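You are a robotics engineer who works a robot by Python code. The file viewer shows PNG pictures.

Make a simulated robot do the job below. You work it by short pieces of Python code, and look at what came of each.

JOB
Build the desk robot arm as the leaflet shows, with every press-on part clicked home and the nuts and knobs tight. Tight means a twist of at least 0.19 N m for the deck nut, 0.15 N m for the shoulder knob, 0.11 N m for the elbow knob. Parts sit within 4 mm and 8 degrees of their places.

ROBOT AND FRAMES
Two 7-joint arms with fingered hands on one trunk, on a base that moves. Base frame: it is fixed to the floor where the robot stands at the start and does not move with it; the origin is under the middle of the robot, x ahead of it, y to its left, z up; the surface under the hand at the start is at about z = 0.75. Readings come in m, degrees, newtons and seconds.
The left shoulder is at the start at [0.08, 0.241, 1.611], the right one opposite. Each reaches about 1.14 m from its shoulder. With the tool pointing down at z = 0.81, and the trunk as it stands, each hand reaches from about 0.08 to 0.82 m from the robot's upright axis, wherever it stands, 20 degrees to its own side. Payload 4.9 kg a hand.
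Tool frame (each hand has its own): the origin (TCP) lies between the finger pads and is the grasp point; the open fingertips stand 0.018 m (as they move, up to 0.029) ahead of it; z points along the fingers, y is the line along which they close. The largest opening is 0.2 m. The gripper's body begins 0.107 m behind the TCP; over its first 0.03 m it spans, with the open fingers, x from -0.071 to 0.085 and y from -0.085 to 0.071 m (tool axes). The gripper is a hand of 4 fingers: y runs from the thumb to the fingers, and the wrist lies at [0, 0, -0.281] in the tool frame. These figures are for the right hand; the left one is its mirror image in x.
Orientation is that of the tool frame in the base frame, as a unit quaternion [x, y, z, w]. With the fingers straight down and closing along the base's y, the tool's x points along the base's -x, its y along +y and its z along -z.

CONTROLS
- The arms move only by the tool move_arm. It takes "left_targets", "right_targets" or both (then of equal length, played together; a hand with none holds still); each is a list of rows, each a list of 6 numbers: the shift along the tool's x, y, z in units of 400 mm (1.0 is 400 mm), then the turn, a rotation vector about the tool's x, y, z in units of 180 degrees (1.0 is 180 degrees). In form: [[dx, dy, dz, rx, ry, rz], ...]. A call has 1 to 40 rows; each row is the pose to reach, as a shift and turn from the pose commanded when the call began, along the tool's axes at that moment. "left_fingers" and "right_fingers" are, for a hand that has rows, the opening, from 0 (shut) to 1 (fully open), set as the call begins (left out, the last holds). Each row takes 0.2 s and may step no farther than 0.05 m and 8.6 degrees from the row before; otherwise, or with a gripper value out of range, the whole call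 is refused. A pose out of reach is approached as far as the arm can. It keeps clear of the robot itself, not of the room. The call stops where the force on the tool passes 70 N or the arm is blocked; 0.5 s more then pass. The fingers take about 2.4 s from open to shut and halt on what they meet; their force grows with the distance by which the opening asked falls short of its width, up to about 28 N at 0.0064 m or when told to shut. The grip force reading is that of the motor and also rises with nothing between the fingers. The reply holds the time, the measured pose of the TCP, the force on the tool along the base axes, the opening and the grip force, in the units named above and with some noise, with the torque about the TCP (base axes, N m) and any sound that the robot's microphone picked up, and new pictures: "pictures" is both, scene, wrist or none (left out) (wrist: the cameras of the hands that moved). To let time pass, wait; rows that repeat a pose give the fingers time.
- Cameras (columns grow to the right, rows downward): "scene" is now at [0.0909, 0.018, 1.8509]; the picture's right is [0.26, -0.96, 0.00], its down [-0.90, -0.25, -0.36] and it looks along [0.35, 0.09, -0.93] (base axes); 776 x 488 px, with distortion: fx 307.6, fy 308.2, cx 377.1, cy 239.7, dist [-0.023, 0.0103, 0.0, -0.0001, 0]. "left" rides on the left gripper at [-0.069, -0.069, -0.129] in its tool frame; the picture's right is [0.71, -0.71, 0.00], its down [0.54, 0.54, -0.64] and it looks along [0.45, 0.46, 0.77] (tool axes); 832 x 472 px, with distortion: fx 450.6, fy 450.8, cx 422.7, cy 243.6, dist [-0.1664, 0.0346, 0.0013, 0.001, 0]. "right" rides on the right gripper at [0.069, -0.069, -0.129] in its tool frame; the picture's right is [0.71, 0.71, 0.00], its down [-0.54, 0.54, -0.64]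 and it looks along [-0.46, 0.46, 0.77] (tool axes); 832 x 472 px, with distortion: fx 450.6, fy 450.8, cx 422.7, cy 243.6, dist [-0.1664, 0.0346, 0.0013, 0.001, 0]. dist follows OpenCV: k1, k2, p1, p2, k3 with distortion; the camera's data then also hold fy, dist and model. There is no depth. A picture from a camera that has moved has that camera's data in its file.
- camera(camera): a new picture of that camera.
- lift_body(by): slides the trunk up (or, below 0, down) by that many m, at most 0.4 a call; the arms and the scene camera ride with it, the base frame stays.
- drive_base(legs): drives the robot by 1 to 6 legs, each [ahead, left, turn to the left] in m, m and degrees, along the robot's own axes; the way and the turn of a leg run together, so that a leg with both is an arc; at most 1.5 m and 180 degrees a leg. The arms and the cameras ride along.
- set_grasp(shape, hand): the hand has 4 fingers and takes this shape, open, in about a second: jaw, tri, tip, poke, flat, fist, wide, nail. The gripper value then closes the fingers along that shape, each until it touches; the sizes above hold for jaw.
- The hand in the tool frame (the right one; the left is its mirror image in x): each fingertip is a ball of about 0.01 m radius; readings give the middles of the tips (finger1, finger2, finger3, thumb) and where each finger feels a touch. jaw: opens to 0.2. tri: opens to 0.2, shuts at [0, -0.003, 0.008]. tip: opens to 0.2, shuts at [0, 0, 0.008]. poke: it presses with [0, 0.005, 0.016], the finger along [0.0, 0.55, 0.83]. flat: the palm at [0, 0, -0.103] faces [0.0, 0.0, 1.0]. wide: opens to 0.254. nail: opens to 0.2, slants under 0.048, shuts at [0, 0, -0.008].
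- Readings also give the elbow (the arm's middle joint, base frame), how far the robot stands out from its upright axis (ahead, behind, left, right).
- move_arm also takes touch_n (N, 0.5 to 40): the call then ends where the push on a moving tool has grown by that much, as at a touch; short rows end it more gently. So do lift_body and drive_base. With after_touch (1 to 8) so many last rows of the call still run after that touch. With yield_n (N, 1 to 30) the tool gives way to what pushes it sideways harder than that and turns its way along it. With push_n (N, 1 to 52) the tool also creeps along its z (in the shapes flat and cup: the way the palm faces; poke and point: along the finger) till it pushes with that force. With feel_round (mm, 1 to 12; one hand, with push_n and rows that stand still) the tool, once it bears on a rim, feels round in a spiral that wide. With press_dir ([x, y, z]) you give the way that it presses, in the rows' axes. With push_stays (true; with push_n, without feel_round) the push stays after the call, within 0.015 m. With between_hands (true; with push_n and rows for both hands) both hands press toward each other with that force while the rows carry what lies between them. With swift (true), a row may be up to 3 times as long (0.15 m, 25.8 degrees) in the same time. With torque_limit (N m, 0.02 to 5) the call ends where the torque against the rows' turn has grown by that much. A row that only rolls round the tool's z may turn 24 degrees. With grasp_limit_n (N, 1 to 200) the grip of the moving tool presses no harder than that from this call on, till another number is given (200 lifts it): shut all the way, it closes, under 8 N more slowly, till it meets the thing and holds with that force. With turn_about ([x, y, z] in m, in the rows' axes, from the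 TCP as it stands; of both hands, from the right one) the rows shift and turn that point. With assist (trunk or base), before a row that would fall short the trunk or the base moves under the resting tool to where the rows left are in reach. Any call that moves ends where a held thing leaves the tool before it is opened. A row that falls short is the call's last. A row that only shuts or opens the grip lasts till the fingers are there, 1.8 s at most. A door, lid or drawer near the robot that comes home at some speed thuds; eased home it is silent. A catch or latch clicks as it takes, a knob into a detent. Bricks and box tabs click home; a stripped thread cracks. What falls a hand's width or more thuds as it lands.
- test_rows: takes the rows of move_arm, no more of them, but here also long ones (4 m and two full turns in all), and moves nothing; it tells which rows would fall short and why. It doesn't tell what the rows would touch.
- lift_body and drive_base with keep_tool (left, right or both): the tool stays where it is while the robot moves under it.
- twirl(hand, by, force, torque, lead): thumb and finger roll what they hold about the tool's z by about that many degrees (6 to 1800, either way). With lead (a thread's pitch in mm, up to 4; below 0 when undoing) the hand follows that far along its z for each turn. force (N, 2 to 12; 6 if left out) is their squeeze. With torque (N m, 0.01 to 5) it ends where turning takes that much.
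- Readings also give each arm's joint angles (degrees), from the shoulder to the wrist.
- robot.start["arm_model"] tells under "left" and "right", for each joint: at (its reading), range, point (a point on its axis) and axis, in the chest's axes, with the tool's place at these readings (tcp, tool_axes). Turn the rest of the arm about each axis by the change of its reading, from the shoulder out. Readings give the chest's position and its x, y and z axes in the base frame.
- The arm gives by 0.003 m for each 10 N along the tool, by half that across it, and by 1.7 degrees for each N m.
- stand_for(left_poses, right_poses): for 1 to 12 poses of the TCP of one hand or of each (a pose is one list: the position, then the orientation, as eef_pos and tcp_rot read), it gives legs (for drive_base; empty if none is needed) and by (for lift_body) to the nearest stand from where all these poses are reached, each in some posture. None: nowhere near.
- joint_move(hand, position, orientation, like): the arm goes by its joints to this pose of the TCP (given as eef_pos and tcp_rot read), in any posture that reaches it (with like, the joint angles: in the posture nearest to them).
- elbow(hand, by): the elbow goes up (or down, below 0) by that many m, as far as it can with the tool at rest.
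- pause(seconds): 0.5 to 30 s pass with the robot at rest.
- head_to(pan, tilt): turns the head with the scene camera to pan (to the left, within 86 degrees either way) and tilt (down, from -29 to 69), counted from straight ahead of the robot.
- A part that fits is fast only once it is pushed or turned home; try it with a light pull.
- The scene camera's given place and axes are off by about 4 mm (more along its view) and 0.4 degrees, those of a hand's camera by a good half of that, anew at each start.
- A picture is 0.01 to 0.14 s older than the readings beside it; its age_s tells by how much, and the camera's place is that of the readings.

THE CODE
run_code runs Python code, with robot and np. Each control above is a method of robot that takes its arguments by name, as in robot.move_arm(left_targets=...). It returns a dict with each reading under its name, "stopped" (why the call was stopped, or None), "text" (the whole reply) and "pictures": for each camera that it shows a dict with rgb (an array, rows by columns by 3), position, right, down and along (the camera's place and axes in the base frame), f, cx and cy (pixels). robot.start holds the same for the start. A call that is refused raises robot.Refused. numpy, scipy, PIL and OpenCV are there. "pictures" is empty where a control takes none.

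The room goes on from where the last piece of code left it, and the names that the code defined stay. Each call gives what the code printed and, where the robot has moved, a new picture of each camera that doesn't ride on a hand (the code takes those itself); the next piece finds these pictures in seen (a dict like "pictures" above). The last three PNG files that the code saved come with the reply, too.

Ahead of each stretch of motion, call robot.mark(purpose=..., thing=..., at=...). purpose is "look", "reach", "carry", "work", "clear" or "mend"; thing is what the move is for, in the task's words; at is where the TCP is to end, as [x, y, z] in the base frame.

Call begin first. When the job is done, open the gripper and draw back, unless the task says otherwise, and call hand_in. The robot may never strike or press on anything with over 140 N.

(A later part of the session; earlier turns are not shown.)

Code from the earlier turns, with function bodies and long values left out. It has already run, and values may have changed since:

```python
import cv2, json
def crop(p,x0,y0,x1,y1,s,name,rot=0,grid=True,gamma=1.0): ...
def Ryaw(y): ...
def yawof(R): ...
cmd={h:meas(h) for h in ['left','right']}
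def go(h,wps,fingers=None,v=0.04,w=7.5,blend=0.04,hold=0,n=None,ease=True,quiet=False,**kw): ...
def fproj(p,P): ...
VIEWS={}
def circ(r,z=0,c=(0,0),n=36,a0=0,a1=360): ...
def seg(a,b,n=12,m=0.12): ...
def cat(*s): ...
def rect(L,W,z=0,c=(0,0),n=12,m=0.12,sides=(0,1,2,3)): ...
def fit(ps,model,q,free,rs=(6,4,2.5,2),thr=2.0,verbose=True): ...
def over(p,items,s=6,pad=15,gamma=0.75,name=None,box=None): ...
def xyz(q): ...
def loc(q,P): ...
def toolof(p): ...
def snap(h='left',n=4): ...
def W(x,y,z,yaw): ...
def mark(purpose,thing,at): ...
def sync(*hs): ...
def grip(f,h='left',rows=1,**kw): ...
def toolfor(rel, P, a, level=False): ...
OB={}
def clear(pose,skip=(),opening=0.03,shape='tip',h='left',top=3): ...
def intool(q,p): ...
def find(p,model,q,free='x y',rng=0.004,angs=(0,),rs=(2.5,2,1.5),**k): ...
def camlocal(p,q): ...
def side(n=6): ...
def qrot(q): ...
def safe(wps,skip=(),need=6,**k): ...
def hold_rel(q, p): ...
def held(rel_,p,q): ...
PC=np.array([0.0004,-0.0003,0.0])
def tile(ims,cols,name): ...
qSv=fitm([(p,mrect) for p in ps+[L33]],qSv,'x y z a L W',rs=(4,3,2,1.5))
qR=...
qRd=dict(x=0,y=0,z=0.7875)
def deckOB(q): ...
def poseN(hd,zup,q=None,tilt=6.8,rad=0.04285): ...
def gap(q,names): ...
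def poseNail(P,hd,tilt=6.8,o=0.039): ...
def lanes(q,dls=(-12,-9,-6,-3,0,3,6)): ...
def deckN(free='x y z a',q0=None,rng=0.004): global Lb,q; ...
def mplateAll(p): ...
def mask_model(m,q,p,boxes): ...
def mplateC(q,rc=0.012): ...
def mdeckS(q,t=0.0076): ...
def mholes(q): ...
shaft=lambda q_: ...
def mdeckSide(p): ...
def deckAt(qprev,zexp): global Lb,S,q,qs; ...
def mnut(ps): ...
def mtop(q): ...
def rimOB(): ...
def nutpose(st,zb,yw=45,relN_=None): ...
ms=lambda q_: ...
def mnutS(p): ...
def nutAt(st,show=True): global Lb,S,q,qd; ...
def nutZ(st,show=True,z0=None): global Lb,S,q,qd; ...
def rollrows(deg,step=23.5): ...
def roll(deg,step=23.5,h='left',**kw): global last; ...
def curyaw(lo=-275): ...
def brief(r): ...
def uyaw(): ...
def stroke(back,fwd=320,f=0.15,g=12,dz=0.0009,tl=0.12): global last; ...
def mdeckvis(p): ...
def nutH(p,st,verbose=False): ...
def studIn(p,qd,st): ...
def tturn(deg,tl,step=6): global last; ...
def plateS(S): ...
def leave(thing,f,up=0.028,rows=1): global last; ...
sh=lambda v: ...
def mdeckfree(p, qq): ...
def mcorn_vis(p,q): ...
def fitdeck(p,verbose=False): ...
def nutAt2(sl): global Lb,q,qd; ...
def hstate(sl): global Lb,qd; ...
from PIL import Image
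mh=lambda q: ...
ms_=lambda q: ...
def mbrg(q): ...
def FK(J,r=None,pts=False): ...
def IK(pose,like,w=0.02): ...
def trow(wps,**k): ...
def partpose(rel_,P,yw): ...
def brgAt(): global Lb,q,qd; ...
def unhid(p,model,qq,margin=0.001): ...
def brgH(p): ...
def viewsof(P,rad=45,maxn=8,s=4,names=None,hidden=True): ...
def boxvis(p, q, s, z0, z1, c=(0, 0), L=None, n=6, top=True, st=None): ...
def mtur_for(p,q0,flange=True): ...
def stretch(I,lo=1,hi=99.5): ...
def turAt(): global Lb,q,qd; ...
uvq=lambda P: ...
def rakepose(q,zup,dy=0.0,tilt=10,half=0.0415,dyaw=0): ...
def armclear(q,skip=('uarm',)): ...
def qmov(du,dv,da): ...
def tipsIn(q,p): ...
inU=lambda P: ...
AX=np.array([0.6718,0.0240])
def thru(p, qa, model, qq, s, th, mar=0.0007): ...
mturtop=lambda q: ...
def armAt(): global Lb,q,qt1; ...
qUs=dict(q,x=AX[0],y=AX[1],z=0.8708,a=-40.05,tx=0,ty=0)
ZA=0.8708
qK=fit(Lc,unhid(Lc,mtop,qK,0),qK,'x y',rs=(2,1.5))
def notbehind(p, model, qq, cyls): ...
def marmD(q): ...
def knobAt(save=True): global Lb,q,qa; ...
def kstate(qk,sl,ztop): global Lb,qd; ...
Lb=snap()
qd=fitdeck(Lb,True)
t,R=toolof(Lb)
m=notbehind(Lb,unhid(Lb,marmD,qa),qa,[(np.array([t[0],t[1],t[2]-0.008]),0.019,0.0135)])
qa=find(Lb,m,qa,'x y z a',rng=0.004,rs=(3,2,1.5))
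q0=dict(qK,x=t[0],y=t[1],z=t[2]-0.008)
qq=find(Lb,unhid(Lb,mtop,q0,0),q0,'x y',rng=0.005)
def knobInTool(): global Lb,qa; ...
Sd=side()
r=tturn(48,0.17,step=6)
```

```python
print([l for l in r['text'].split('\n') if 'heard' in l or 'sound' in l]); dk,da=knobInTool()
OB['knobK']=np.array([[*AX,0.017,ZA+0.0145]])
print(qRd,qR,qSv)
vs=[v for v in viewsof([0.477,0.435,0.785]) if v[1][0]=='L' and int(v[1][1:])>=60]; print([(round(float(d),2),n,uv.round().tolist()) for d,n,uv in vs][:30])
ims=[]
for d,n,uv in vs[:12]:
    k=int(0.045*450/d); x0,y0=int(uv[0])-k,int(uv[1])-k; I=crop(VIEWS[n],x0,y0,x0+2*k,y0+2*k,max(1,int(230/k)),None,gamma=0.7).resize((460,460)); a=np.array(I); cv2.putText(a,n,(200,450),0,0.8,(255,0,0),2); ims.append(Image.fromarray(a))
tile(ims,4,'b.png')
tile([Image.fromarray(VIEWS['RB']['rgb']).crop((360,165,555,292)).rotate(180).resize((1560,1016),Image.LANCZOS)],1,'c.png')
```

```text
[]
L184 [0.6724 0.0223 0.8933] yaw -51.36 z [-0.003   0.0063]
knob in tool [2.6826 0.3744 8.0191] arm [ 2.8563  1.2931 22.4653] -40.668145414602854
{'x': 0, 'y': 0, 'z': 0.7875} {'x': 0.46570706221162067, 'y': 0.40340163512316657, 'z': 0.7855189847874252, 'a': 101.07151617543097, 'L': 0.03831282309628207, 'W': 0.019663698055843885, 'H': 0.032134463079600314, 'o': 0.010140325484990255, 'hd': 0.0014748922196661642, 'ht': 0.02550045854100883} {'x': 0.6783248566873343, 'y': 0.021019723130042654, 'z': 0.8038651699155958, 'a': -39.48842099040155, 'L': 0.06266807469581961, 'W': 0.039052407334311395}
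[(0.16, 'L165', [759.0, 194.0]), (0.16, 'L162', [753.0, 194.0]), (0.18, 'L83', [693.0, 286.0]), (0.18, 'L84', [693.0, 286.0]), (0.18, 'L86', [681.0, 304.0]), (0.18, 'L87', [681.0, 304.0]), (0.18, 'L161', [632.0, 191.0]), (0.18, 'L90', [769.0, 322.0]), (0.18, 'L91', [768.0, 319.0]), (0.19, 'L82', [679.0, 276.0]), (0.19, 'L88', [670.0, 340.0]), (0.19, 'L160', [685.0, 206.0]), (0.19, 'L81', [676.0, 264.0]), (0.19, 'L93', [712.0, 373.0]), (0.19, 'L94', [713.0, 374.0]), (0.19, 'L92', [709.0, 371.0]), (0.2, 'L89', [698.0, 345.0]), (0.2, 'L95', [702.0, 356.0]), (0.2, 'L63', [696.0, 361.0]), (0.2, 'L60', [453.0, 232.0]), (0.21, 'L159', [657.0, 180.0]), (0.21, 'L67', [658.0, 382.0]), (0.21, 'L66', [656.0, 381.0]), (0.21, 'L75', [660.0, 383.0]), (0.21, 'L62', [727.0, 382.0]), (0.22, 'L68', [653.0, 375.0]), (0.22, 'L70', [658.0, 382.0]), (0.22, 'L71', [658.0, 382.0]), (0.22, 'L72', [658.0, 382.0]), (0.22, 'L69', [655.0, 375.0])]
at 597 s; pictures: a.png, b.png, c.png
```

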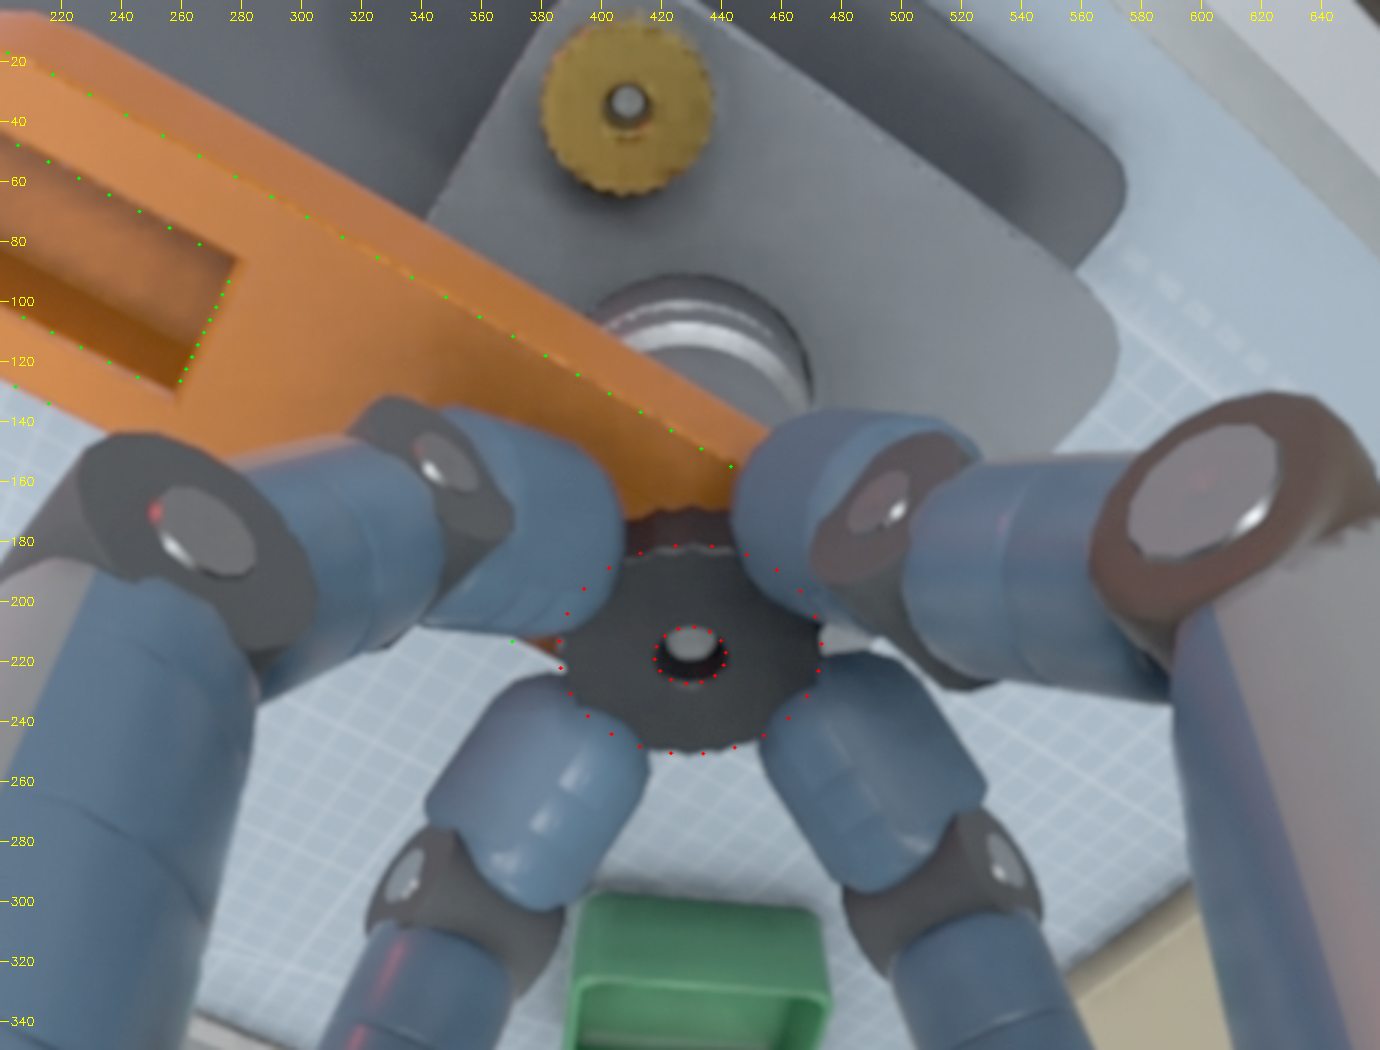

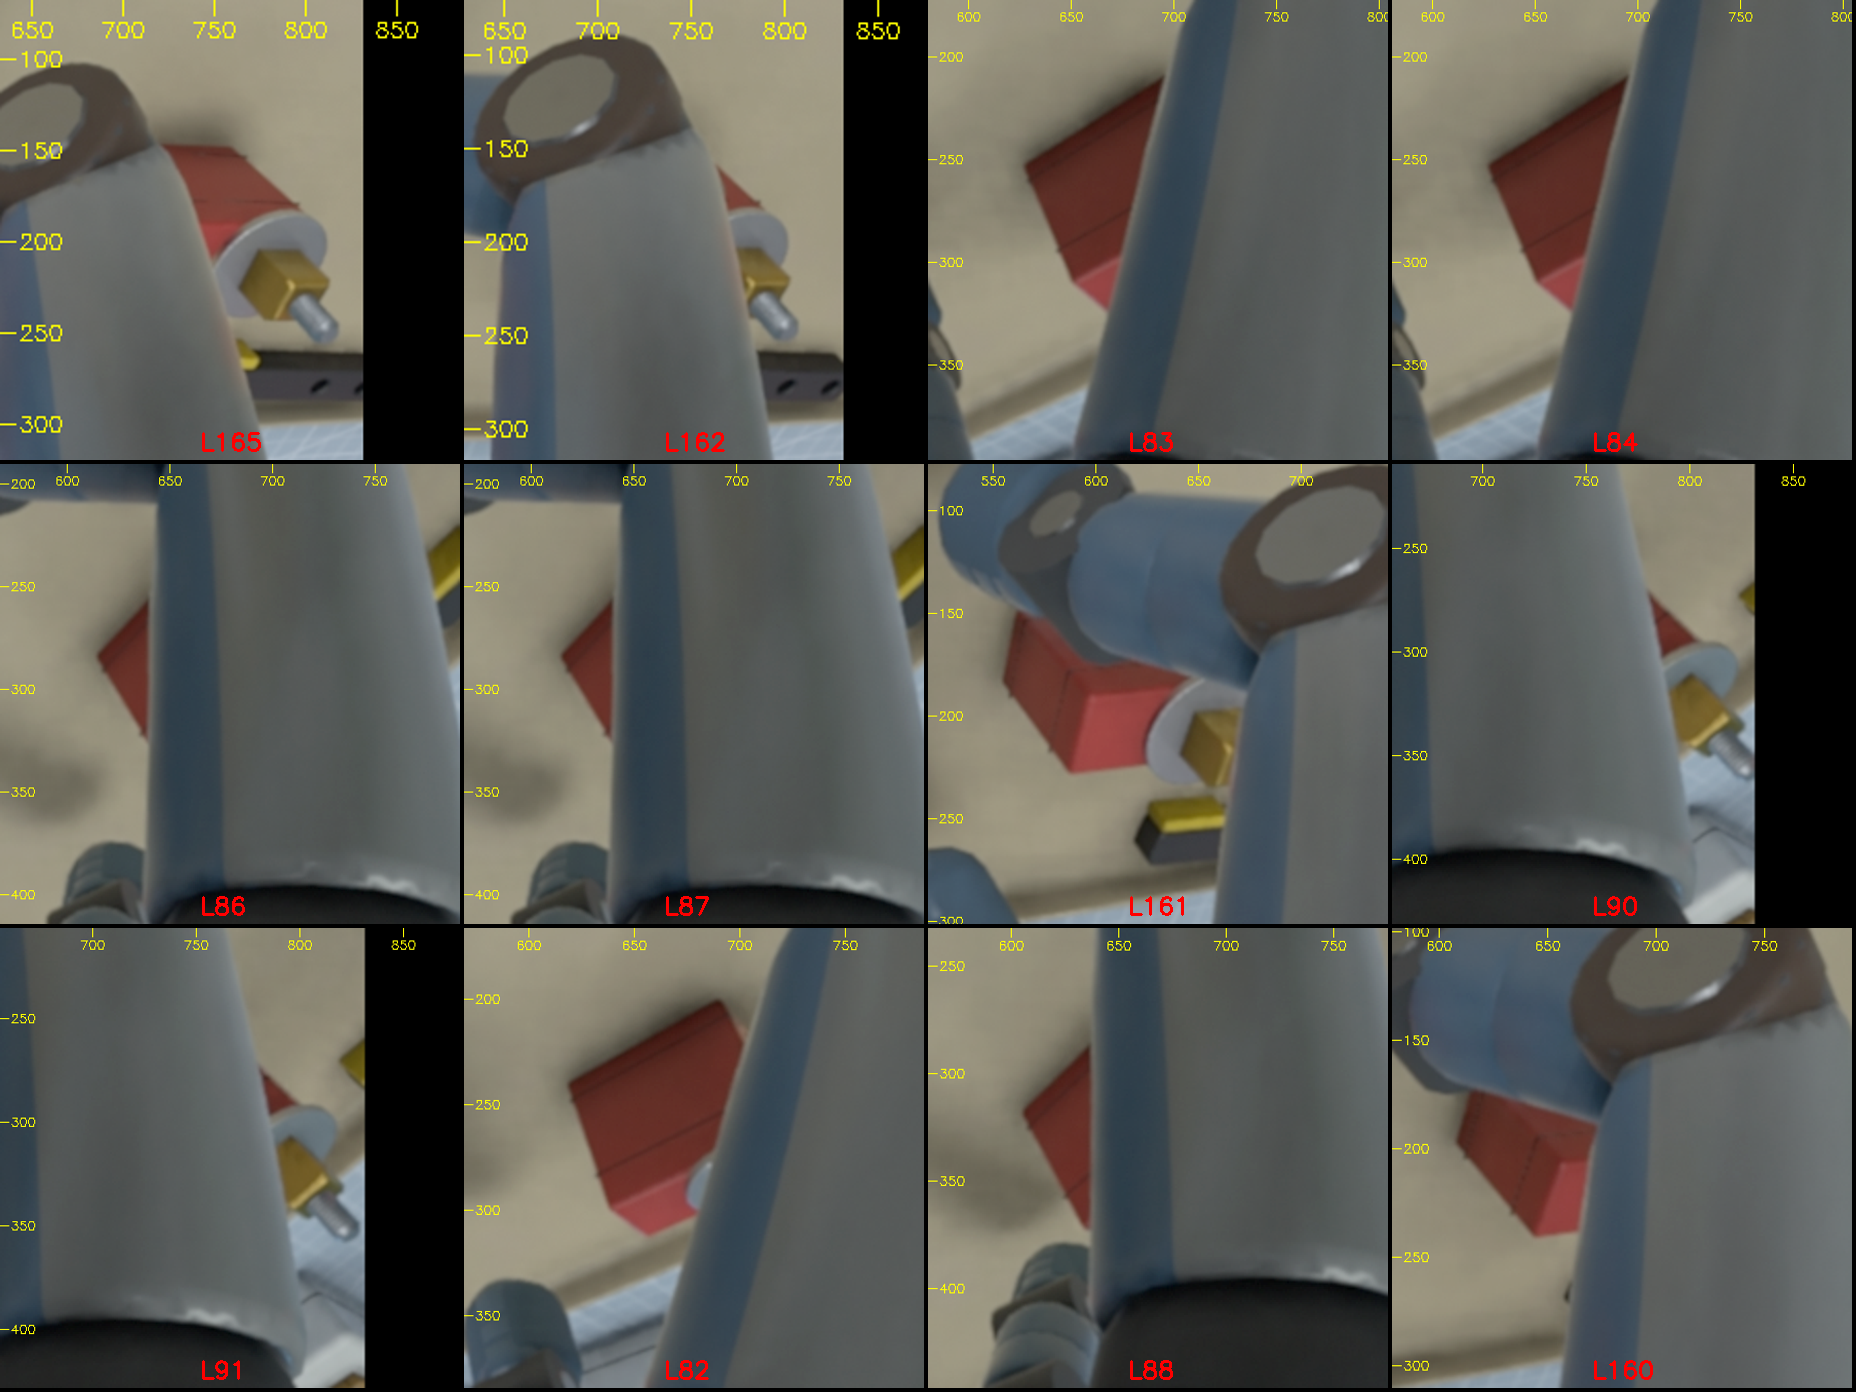

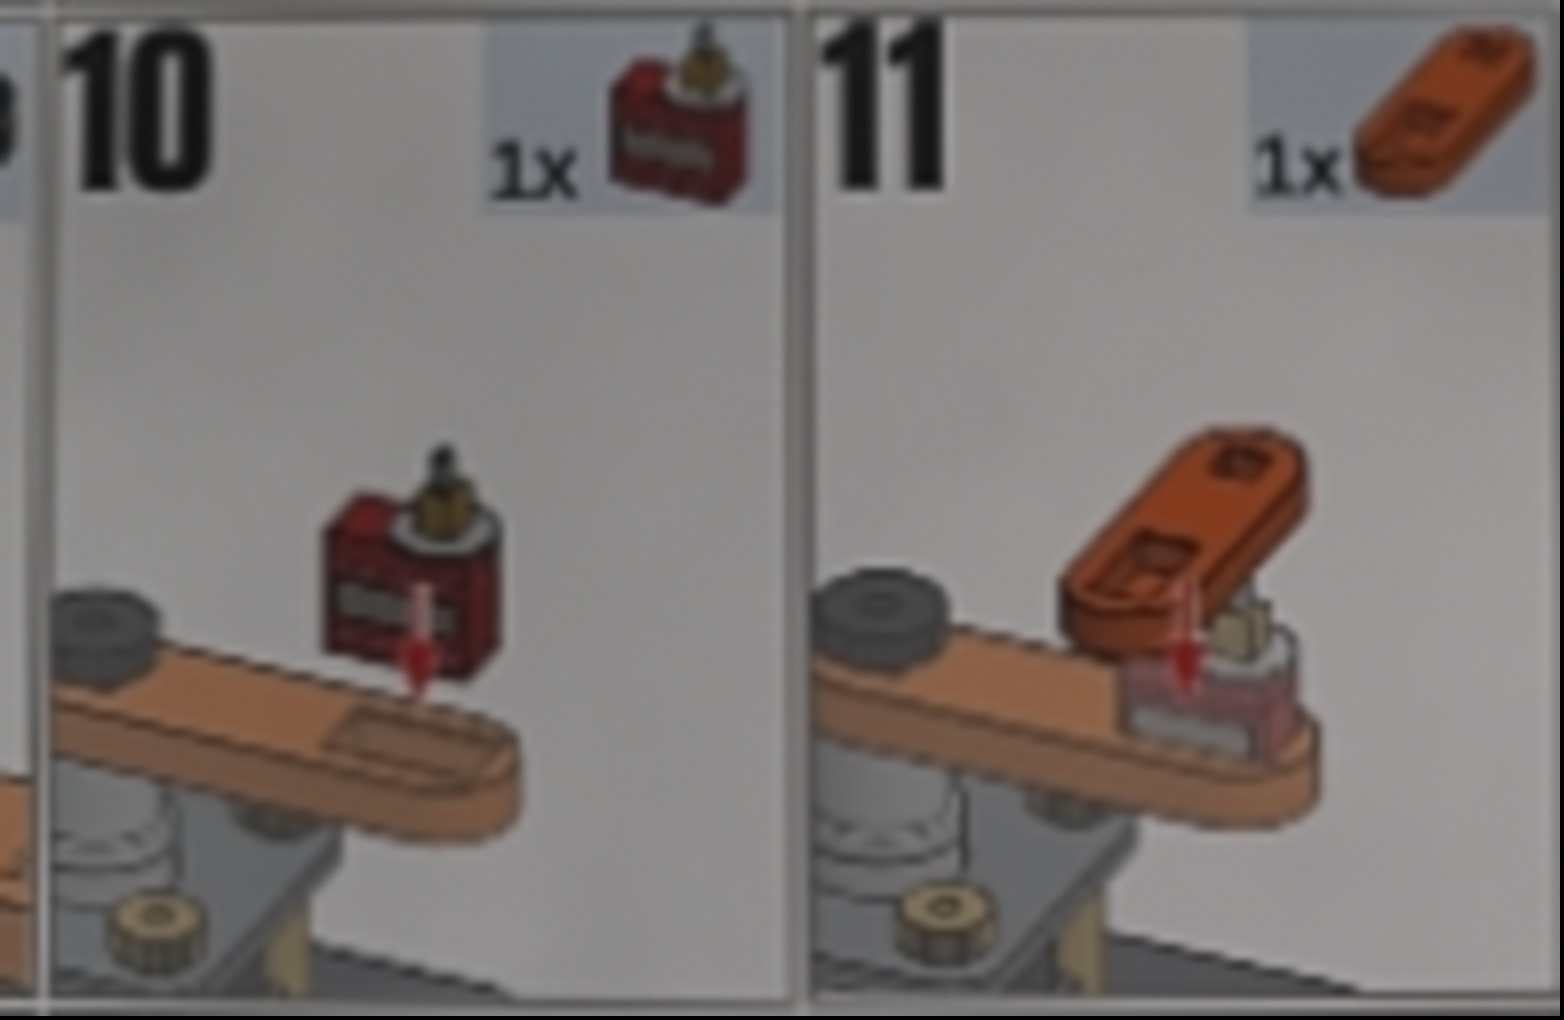

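```python
def boxedges(p,q0,L,Wd,z1,z0,c=(0,0),n=7,bottom=True,alltop=True):
    C=camlocal(p,q0)-[c[0],c[1],0]; vis=[C[1]<-q0[Wd]/2,C[0]>q0[L]/2,C[1]>q0[Wd]/2,C[0]<-q0[L]/2]
    def m(q):
        l,w=q[L]/2,q[Wd]/2; cc=c(q) if callable(c) else c; za=z1(q); zb=z0(q)
        cs=[(cc[0]-l,cc[1]-w),(cc[0]+l,cc[1]-w),(cc[0]+l,cc[1]+w),(cc[0]-l,cc[1]+w)]
        out=[rect(2*l,2*w,za,cc,n,0.1,sides=[i for i in range(4) if alltop or vis[i]])]
        if bottom: out.append(rect(2*l,2*w,zb,cc,n,0.1,sides=[i for i in range(4) if vis[i]]))
        for i in range(4):
            if vis[i] or vis[i-1]: out.append(seg((*cs[i],za),(*cs[i],zb),n,0.1))
        return cat(*out)
    return m
def mred_for(p,q0,bottom=True):
    b=boxedges(p,q0,'L','W',lambda q:0,lambda q:-q['H'],bottom=bottom); sq=boxedges(p,q0,'s','s',lambda q:q['hd']+q['hs'],lambda q:q['hd'],c=(q0['o'],0),n=3)
    C=camlocal(p,q0)-[q0['o'],0,0]; az=np.degrees(np.arctan2(C[1],C[0]))
    full=lambda q:cat(b(q),circ(q['rd'],q['hd'],(q['o'],0),20,az-125,az+135),sq(q),circ(0.0018,q['ht'],(q['o'],0),8))
    P,T=b(q0); c=camlocal(p,q0); k=(q0['hd']-c[2])/(P[:,2]-c[2]); X=c+(P-c)*k[:,None]; ok=np.linalg.norm(X[:,:2]-[q0['o'],0],axis=1)>q0['rd']+0.001
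    ok=np.r_[ok,np.ones(len(full(q0)[0])-len(ok),bool)]
    return lambda q:tuple(x[ok] for x in full(q))
qE=dict(x=0.4771,y=0.4353,z=0.7877,a=140.8,L=0.0395,W=0.0197,H=0.0344,o=0.0102,hd=0.0017,rd=0.013,s=0.0102,hs=0.0125,ht=0.0245,tx=0,ty=0)
YW=-129.2
print(clear(W(qE['x'],qE['y'],0.789,YW),('red',),0.054,'jaw'))
u=leave('shoulder knob',0.22,up=0.03)
mark('reach','elbow servo',[qE['x'],qE['y'],0.789])
wps=[u,W(0.56,0.20,0.925,-90),W(qE['x']+0.008,qE['y']-0.025,0.885,YW+3),W(qE['x'],qE['y'],0.845,YW)]
safe(wps,('knobK','uarm','turret'),opening=0.054,shape='jaw',blend=0.02); n,tr=trow(wps,w=8.3,blend=0.02); print(n,tr)
if 'every row' in tr:
    r=go('left',wps,fingers=0.27,v=0.035,w=8.3,blend=0.02); print(r['left_joint angles'])
    La=snap(); m=unhid(La,mred_for(La,qE),qE); q=find(La,m,qE,'x y a',rng=0.005,angs=(-4,0,4),rs=(3,2)); m=unhid(La,mred_for(La,q),q); q=fit(La,m,q,'x y z a',rs=(2,1.5)); print(intool(q,La)*1000)
    over(La,[(m,q)],s=5,box=(320,50,540,240),name='a.png')
```

```text
[(29, 'fing2'), (30, 'rim'), (46, 'silver')]
clearance [(20, 'red'), (50, 'studS'), (51, 'studB'), (53, 'studF')]
15 every row is in reach
t 602.5 stopped: None
left [0.4741 0.4337 0.8434] yaw -128.92 z [-0.0001 -0.0045 -1.    ] F [-0.3, 0.0, -0.3] M [0.01, -0.03, -0.02] open 0.055 grip 0.1
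  > left joints allow a turn about the tool's z of: [80.0, -250.0]
[44.5, -1.9, -18.4, 91.9, -0.3, -90.1, -84.9]
L185 [0.4765 0.4333 0.8439] yaw -128.65 z [ 0.0024 -0.0045]
{'x': 0.48242, 'y': 0.43771, 'z': 0.7877, 'a': 138.83, 'L': 0.0395, 'W': 0.0197, 'H': 0.0344, 'o': 0.0102, 'hd': 0.0017, 'rd': 0.013, 's': 0.0102, 'hs': 0.0125, 'ht': 0.0245, 'tx': 0, 'ty': 0} n 78 / 97 med 0.56 in 0.60
{'x': 0.48275, 'y': 0.43779, 'z': 0.78727, 'a': 138.34, 'L': 0.0395, 'W': 0.0197, 'H': 0.0344, 'o': 0.0102, 'hd': 0.0017, 'rd': 0.013, 's': 0.0102, 'hs': 0.0125, 'ht': 0.0245, 'tx': 0, 'ty': 0} n 65 / 93 med 0.36 in 0.77
[ 7.5076  1.8585 56.6116]
at 603 s; pictures: scene, a.png
```

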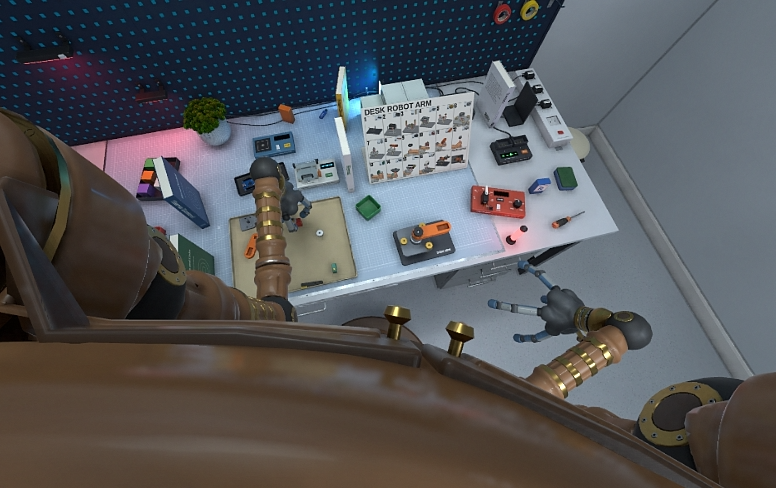

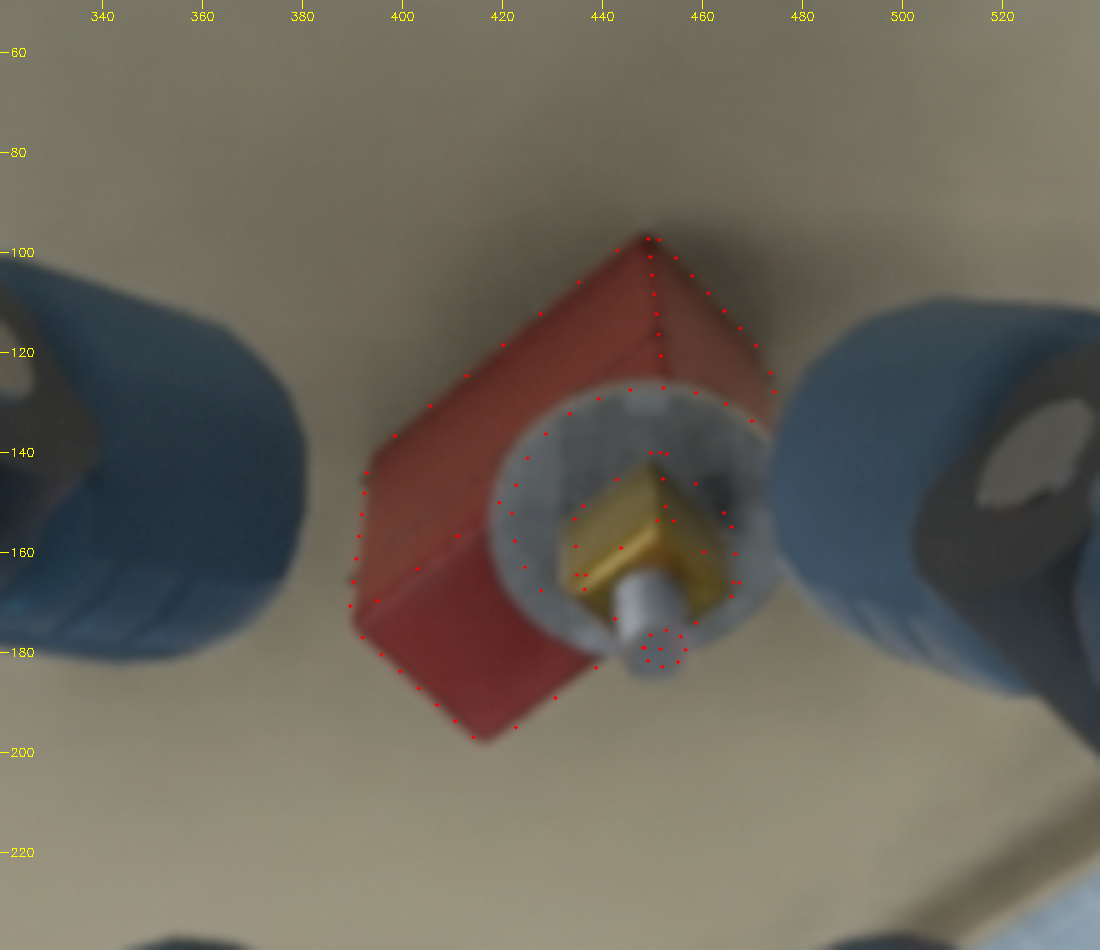

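```python
q=dict(q,rd=0.0143,hd=0.002,o=0.0098); m=unhid(La,mred_for(La,q),q); q=fit(La,m,q,'x y a L W rd o hd s hs ht',rs=(3,2,1.5)); qE=q
I0=over(La,[(m,q)],s=5,box=(360,80,500,210))
sync('left'); R=Ryaw(qE['a']-270); g=xyz(qE)-R.apply(PC)
r=go('left',[(g+[0,0,0.036],R),(g+[0,0,0.0005],R)],v=0.016,blend=0.008)
Lb=snap(); m=unhid(Lb,mred_for(Lb,qE),qE); q=find(Lb,m,qE,'x y a',rng=0.003,rs=(3,2)); q=fit(Lb,m,q,'x y z a',rs=(2,1.5)); print(intool(q,Lb)*1000-PC*1000,tipsIn(q,Lb))
tile([I0,over(Lb,[(m,q)],s=4,box=(310,100,560,330))],2,'a.png')
```

```text
{'x': 0.48257, 'y': 0.43751, 'z': 0.78727, 'a': 139.55, 'L': 0.03956, 'W': 0.01904, 'H': 0.0344, 'o': 0.00977, 'hd': 0.00344, 'rd': 0.01446, 's': 0.01029, 'hs': 0.01202, 'ht': 0.02658, 'tx': 0, 'ty': 0} n 80 / 92 med 0.23 in 0.90
t 604.1 stopped: None
left [0.4809 0.4385 0.7857] yaw -130.82 z [-0.0002 -0.0045 -1.    ] F [-0.2, 0.6, -0.1] M [0.02, 0.04, 0.0] open 0.055 grip 0.1
  > left joints allow a turn about the tool's z of: [80.0, -250.0]
L186 [0.4819 0.4375 0.7879] yaw -130.85 z [ 0.0028 -0.0036]
{'x': 0.48179, 'y': 0.43789, 'z': 0.78727, 'a': 139.75, 'L': 0.03956, 'W': 0.01904, 'H': 0.0344, 'o': 0.00977, 'hd': 0.00344, 'rd': 0.01446, 's': 0.01029, 'hs': 0.01202, 'ht': 0.02658, 'tx': 0, 'ty': 0} n 86 / 96 med 0.56 in 0.72
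{'x': 0.4811, 'y': 0.43787, 'z': 0.78828, 'a': 139.97, 'L': 0.03956, 'W': 0.01904, 'H': 0.0344, 'o': 0.00977, 'hd': 0.00344, 'rd': 0.01446, 's': 0.01029, 'hs': 0.01202, 'ht': 0.02658, 'tx': 0, 'ty': 0} n 80 / 96 med 0.38 in 0.79
[-0.6246 -0.5109 -0.3368] [[  0.4  36.4  -8.3]
 [-37.7   0.1  -8.2]
 [ -0.8 -37.8  -8.2]
 [ 36.3  -0.8  -8.9]]
at 604 s; pictures: scene, a.png
```

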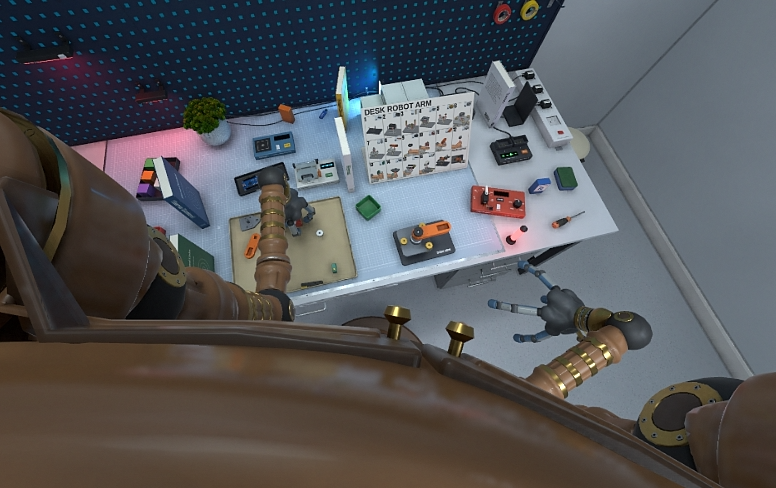

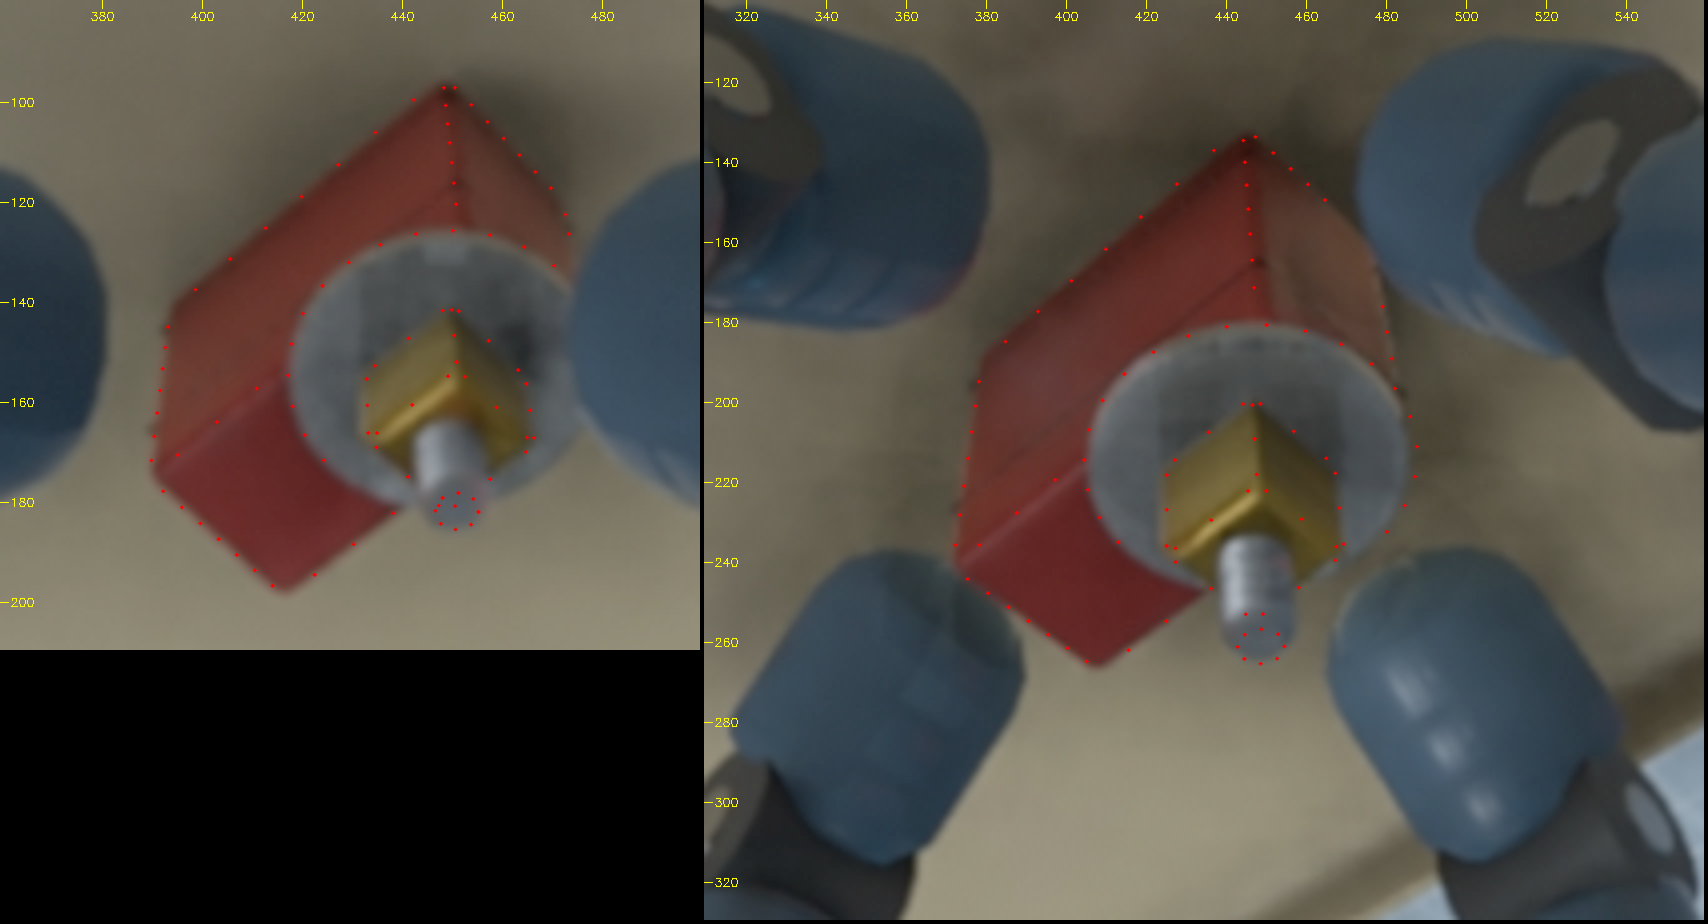

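```python
qE=q
r=grip(0,grasp_limit_n=9); last=r
if r['left_grip_force']<6 or sum(x is not None and x!='-' for x in r.get('left_touch',[]))<4: r=grip(0,grasp_limit_n=9); last=r
print(r['left_fingertips'])
Lc=snap(); m=unhid(Lc,mred_for(Lc,qE),qE,0); q=find(Lc,m,qE,'x y a',rng=0.003,rs=(3,2)); q=fit(Lc,m,q,'x y z a tx ty',rs=(2,1.5)); print(intool(q,Lc)*1000-PC*1000,tipsIn(q,Lc))
over(Lc,[(m,q)],s=4,box=(310,100,560,330),name='a.png')
```

```text
t 605.4 stopped: None
left [0.4808 0.4383 0.786 ] yaw -130.82 z [-0.0002 -0.0045 -1.    ] F [0.3, 0.6, 0.4] M [0.03, -0.02, 0.01] open 0.0337 grip 0.0
  > left_mean force: [0.01, -0.02, -0.07]
  > left_touch: [-, [0.0001, 0.0202, 0.0073], -, [0.0002, -0.0197, 0.009]]
  > right_mean force: [-0.12, 0.17, 0.41]
  > left joints allow a turn about the tool's z of: [80.0, -250.0]
t 606.1 stopped: None
left [0.4808 0.4382 0.7861] yaw -130.82 z [-0.0002 -0.0045 -1.    ] F [0.5, 0.2, 0.8] M [0.03, 0.0, 0.0] open 0.0298 grip 6.7
  > left_mean force: [0.08, 0.16, 0.33]
  > left_touch: [[-0.0115, 0.0007, 0.0078], [-0.0005, 0.0208, 0.0079], [0.0087, -0.0012, 0.0098], [0.0003, -0.0197, 0.0079]]
  > right_mean force: [0.25, 0.19, -0.17]
  > left joints allow a turn about the tool's z of: [80.0, -250.0]
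[[-0.0189, 0.0004, 0.0084], [-0.0001, 0.0289, 0.0083], [0.017, 0.0008, 0.0091], [-0.0006, -0.028, 0.0082]]
L187 [0.4818 0.4373 0.7884] yaw -130.85 z [ 0.0029 -0.0029]
{'x': 0.48225, 'y': 0.43696, 'z': 0.78828, 'a': 139.0, 'L': 0.03956, 'W': 0.01904, 'H': 0.0344, 'o': 0.00977, 'hd': 0.00344, 'rd': 0.01446, 's': 0.01029, 'hs': 0.01202, 'ht': 0.02658, 'tx': 0, 'ty': 0} n 70 / 84 med 0.42 in 0.69
{'x': 0.48226, 'y': 0.43692, 'z': 0.78831, 'a': 139.14, 'L': 0.03956, 'W': 0.01904, 'H': 0.0344, 'o': 0.00977, 'hd': 0.00344, 'rd': 0.01446, 's': 0.01029, 'hs': 0.01202, 'ht': 0.02658, 'tx': -0.45, 'ty': 0.61} n 60 / 84 med 0.32 in 0.83
[-0.3822  0.9053  0.0558] [[  0.4  18.4  -8.6]
 [-28.1  -0.4  -8. ]
 [  0.  -17.5  -8.8]
 [ 28.8   0.1  -8.4]]
at 606 s; pictures: scene, a.png
```

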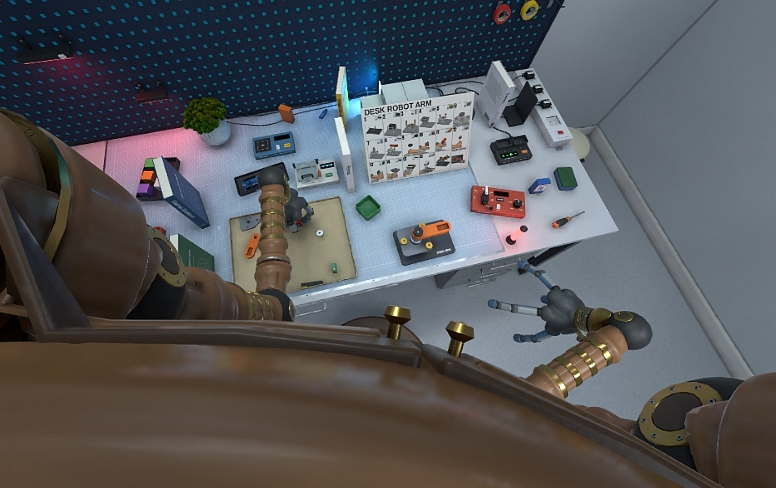

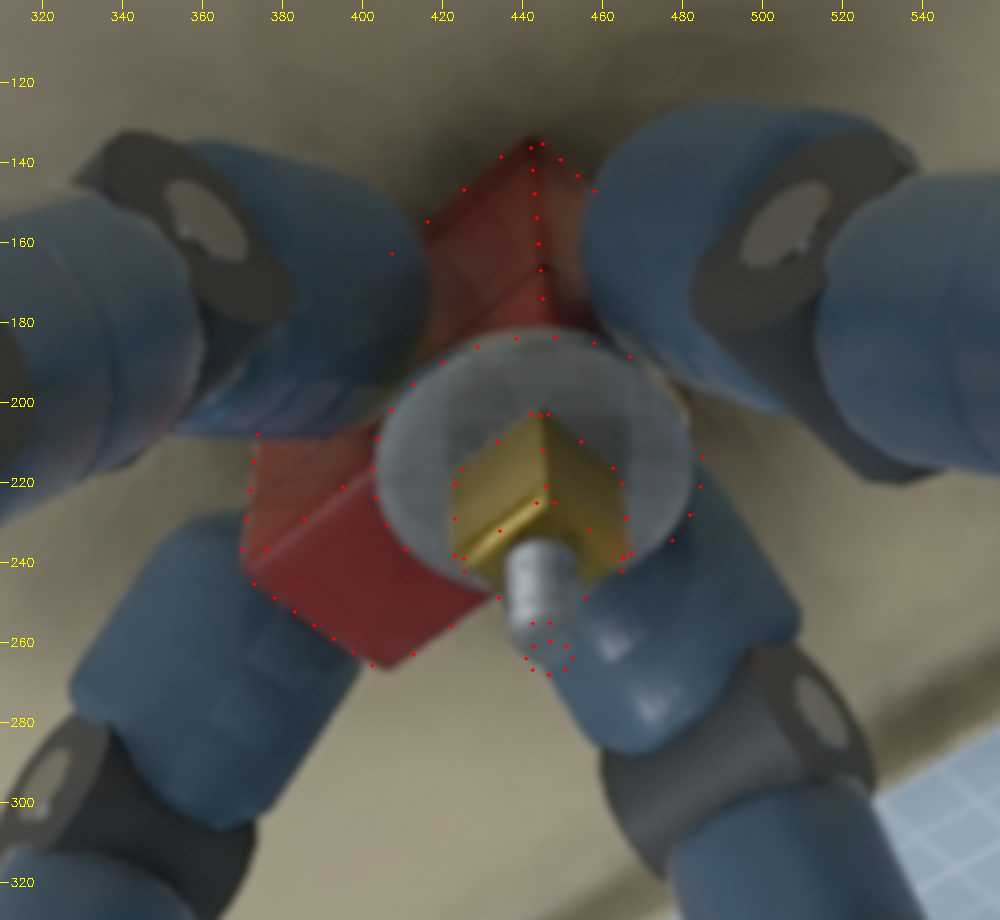

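```python
q0=dict(qE); m0=unhid(Lb,mred_for(Lb,q0),q0); q0=fit(Lb,m0,q0,'x y a L W rd o hd s hs ht H',rs=(2.5,2,1.5))
for k in 'L W rd o hd s hs ht H'.split(): q[k]=q0[k]
m=unhid(Lc,mred_for(Lc,q),q,0); q=fit(Lc,m,q,'x y z a tx ty',rs=(2,1.5)); qE=q; relE=hold_rel(q,Lc)
OB.pop('red'); PK=loc(qUs,[0.091,0,0])[0]
H=toolfor(relE,[PK[0],PK[1],ZA+0.0344+0.011],-40.1); print(H[0],yawof(H[1]))
mark('carry','elbow servo',H[0]-[0,0,0.021]); sync('left'); p0,R0_=cmd['left']
wps=[(p0+[0,0,0.03],R0_),(p0+[0.01,-0.02,0.09],Ryaw(-125)),W(0.58,0.16,0.945,-45),W(0.70,0.0,0.955,30),(H[0]+[0,0,0.02],H[1]),H]
safe(wps,(),opening=0.04,shape='jaw',blend=0.03); n,tr=trow(wps,v=0.035,w=8.3,blend=0.03); print(n,tr)
def redAt():
    global Lb,q,qa
    Lb=snap(); q=held(relE,Lb,qE); m=unhid(Lb,mred_for(Lb,q),q,0); q=fit(Lb,m,q,'x y z a tx ty',rs=(2.5,2,1.5)); print('in tool',intool(q,Lb)*1000)
    qa=dict(qUs,z=ZA+0.001); cy=[(loc(q,[x,0,0])[0],0.013,q['H']) for x in (-0.012,0,0.012)]+[(loc(q,[q['o'],0,0.003])[0],0.015,0.003),(np.array([*AX,ZA+0.0145]),0.017,0.014)]
    ma=notbehind(Lb,unhid(Lb,marmD,qa),qa,cy); qa=find(Lb,ma,qa,'x y a',rng=0.004,rs=(3,2),verbose=False); ma=notbehind(Lb,unhid(Lb,marmD,qa),qa,cy); qa=fit(Lb,ma,qa,'x y z a',rs=(2,1.5))
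    e=qrot(qa).inv().apply(loc(q,[0,0,-q['H']])[0]-loc(qa,[qa['px'],0,0])[0]); print('servo foot from the pocket mouth, arm frame',e*1000,'angle',(q['a']-qa['a']+180)%360-180)
    Sd=side(); uv=fproj(Sd,[PK[0],PK[1],0.885])[0].astype(int); tile([over(Lb,[(m,q),(ma,qa)],s=4,box=(320,60,560,300)),crop(Sd,uv[0]-45,uv[1]-35,uv[0]+45,uv[1]+50,9,None,gamma=0.7)],2,'a.png'); return e
if 'every row' in tr:
    r=go('left',wps,v=0.035,w=8.3,blend=0.03); print(r['left_joint angles']); e=redAt()
```

```text
{'x': 0.48137, 'y': 0.43792, 'z': 0.78828, 'a': 139.1, 'L': 0.03949, 'W': 0.019, 'H': 0.03495, 'o': 0.00941, 'hd': 0.00201, 'rd': 0.01427, 's': 0.0101, 'hs': 0.01291, 'ht': 0.02556, 'tx': 0, 'ty': 0} n 78 / 95 med 0.22 in 0.81
{'x': 0.48214, 'y': 0.43698, 'z': 0.78854, 'a': 138.65, 'L': 0.03949, 'W': 0.019, 'H': 0.03495, 'o': 0.00941, 'hd': 0.00201, 'rd': 0.01427, 's': 0.0101, 'hs': 0.01291, 'ht': 0.02556, 'tx': -0.71, 'ty': 0.07} n 69 / 85 med 0.50 in 0.68
[ 0.7418 -0.0349  0.916 ] 50.398611399201734
clearance [(26, 'uarm'), (34, 'fing2'), (34, 'rim'), (36, 'knobK')]
27 every row is in reach
t 612.6 stopped: None
left [ 0.7421 -0.0362  0.9143] yaw 50.57 z [ 0.0018  0.0009 -1.    ] F [0.0, -0.3, 0.1] M [0.01, 0.0, -0.02] open 0.0294 grip 8.9
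  > left_touch: [[-0.0098, 0.0001, 0.0082], [0.0009, 0.0205, 0.0068], [0.0101, 0.0001, 0.0088], [0.0001, -0.019, 0.0089]]
  > left joints allow a turn about the tool's z of: [360.0, -10.0]
[-2.3, 23.9, -48.3, 76.6, 17.4, -92.6, 169.3]
L188 [ 0.742  -0.035   0.9161] yaw 50.55 z [ 0.0021 -0.0001]
{'x': 0.74097, 'y': -0.03515, 'z': 0.91682, 'a': -39.51, 'L': 0.03949, 'W': 0.019, 'H': 0.03495, 'o': 0.00941, 'hd': 0.00201, 'rd': 0.01427, 's': 0.0101, 'hs': 0.01291, 'ht': 0.02556, 'tx': -0.39, 'ty': -0.09} n 71 / 85 med 0.47 in 0.68
in tool [ 0.7622  0.6671 -0.7216]
{'x': 0.67275, 'y': 0.02445, 'z': 0.86072, 'a': -40.3, 'R': 0.0198, 'D': 0.1, 's': 0.0163, 'pl': 0.0408, 'pw': 0.0202, 'px': 0.091, 'tx': 0, 'ty': 0} n 17 / 32 med 0.10 in 0.88
servo foot from the pocket mouth, arm frame [-0.2328 -1.4687 21.1489] angle 0.7896757760101991
at 613 s; pictures: scene, a.png
```

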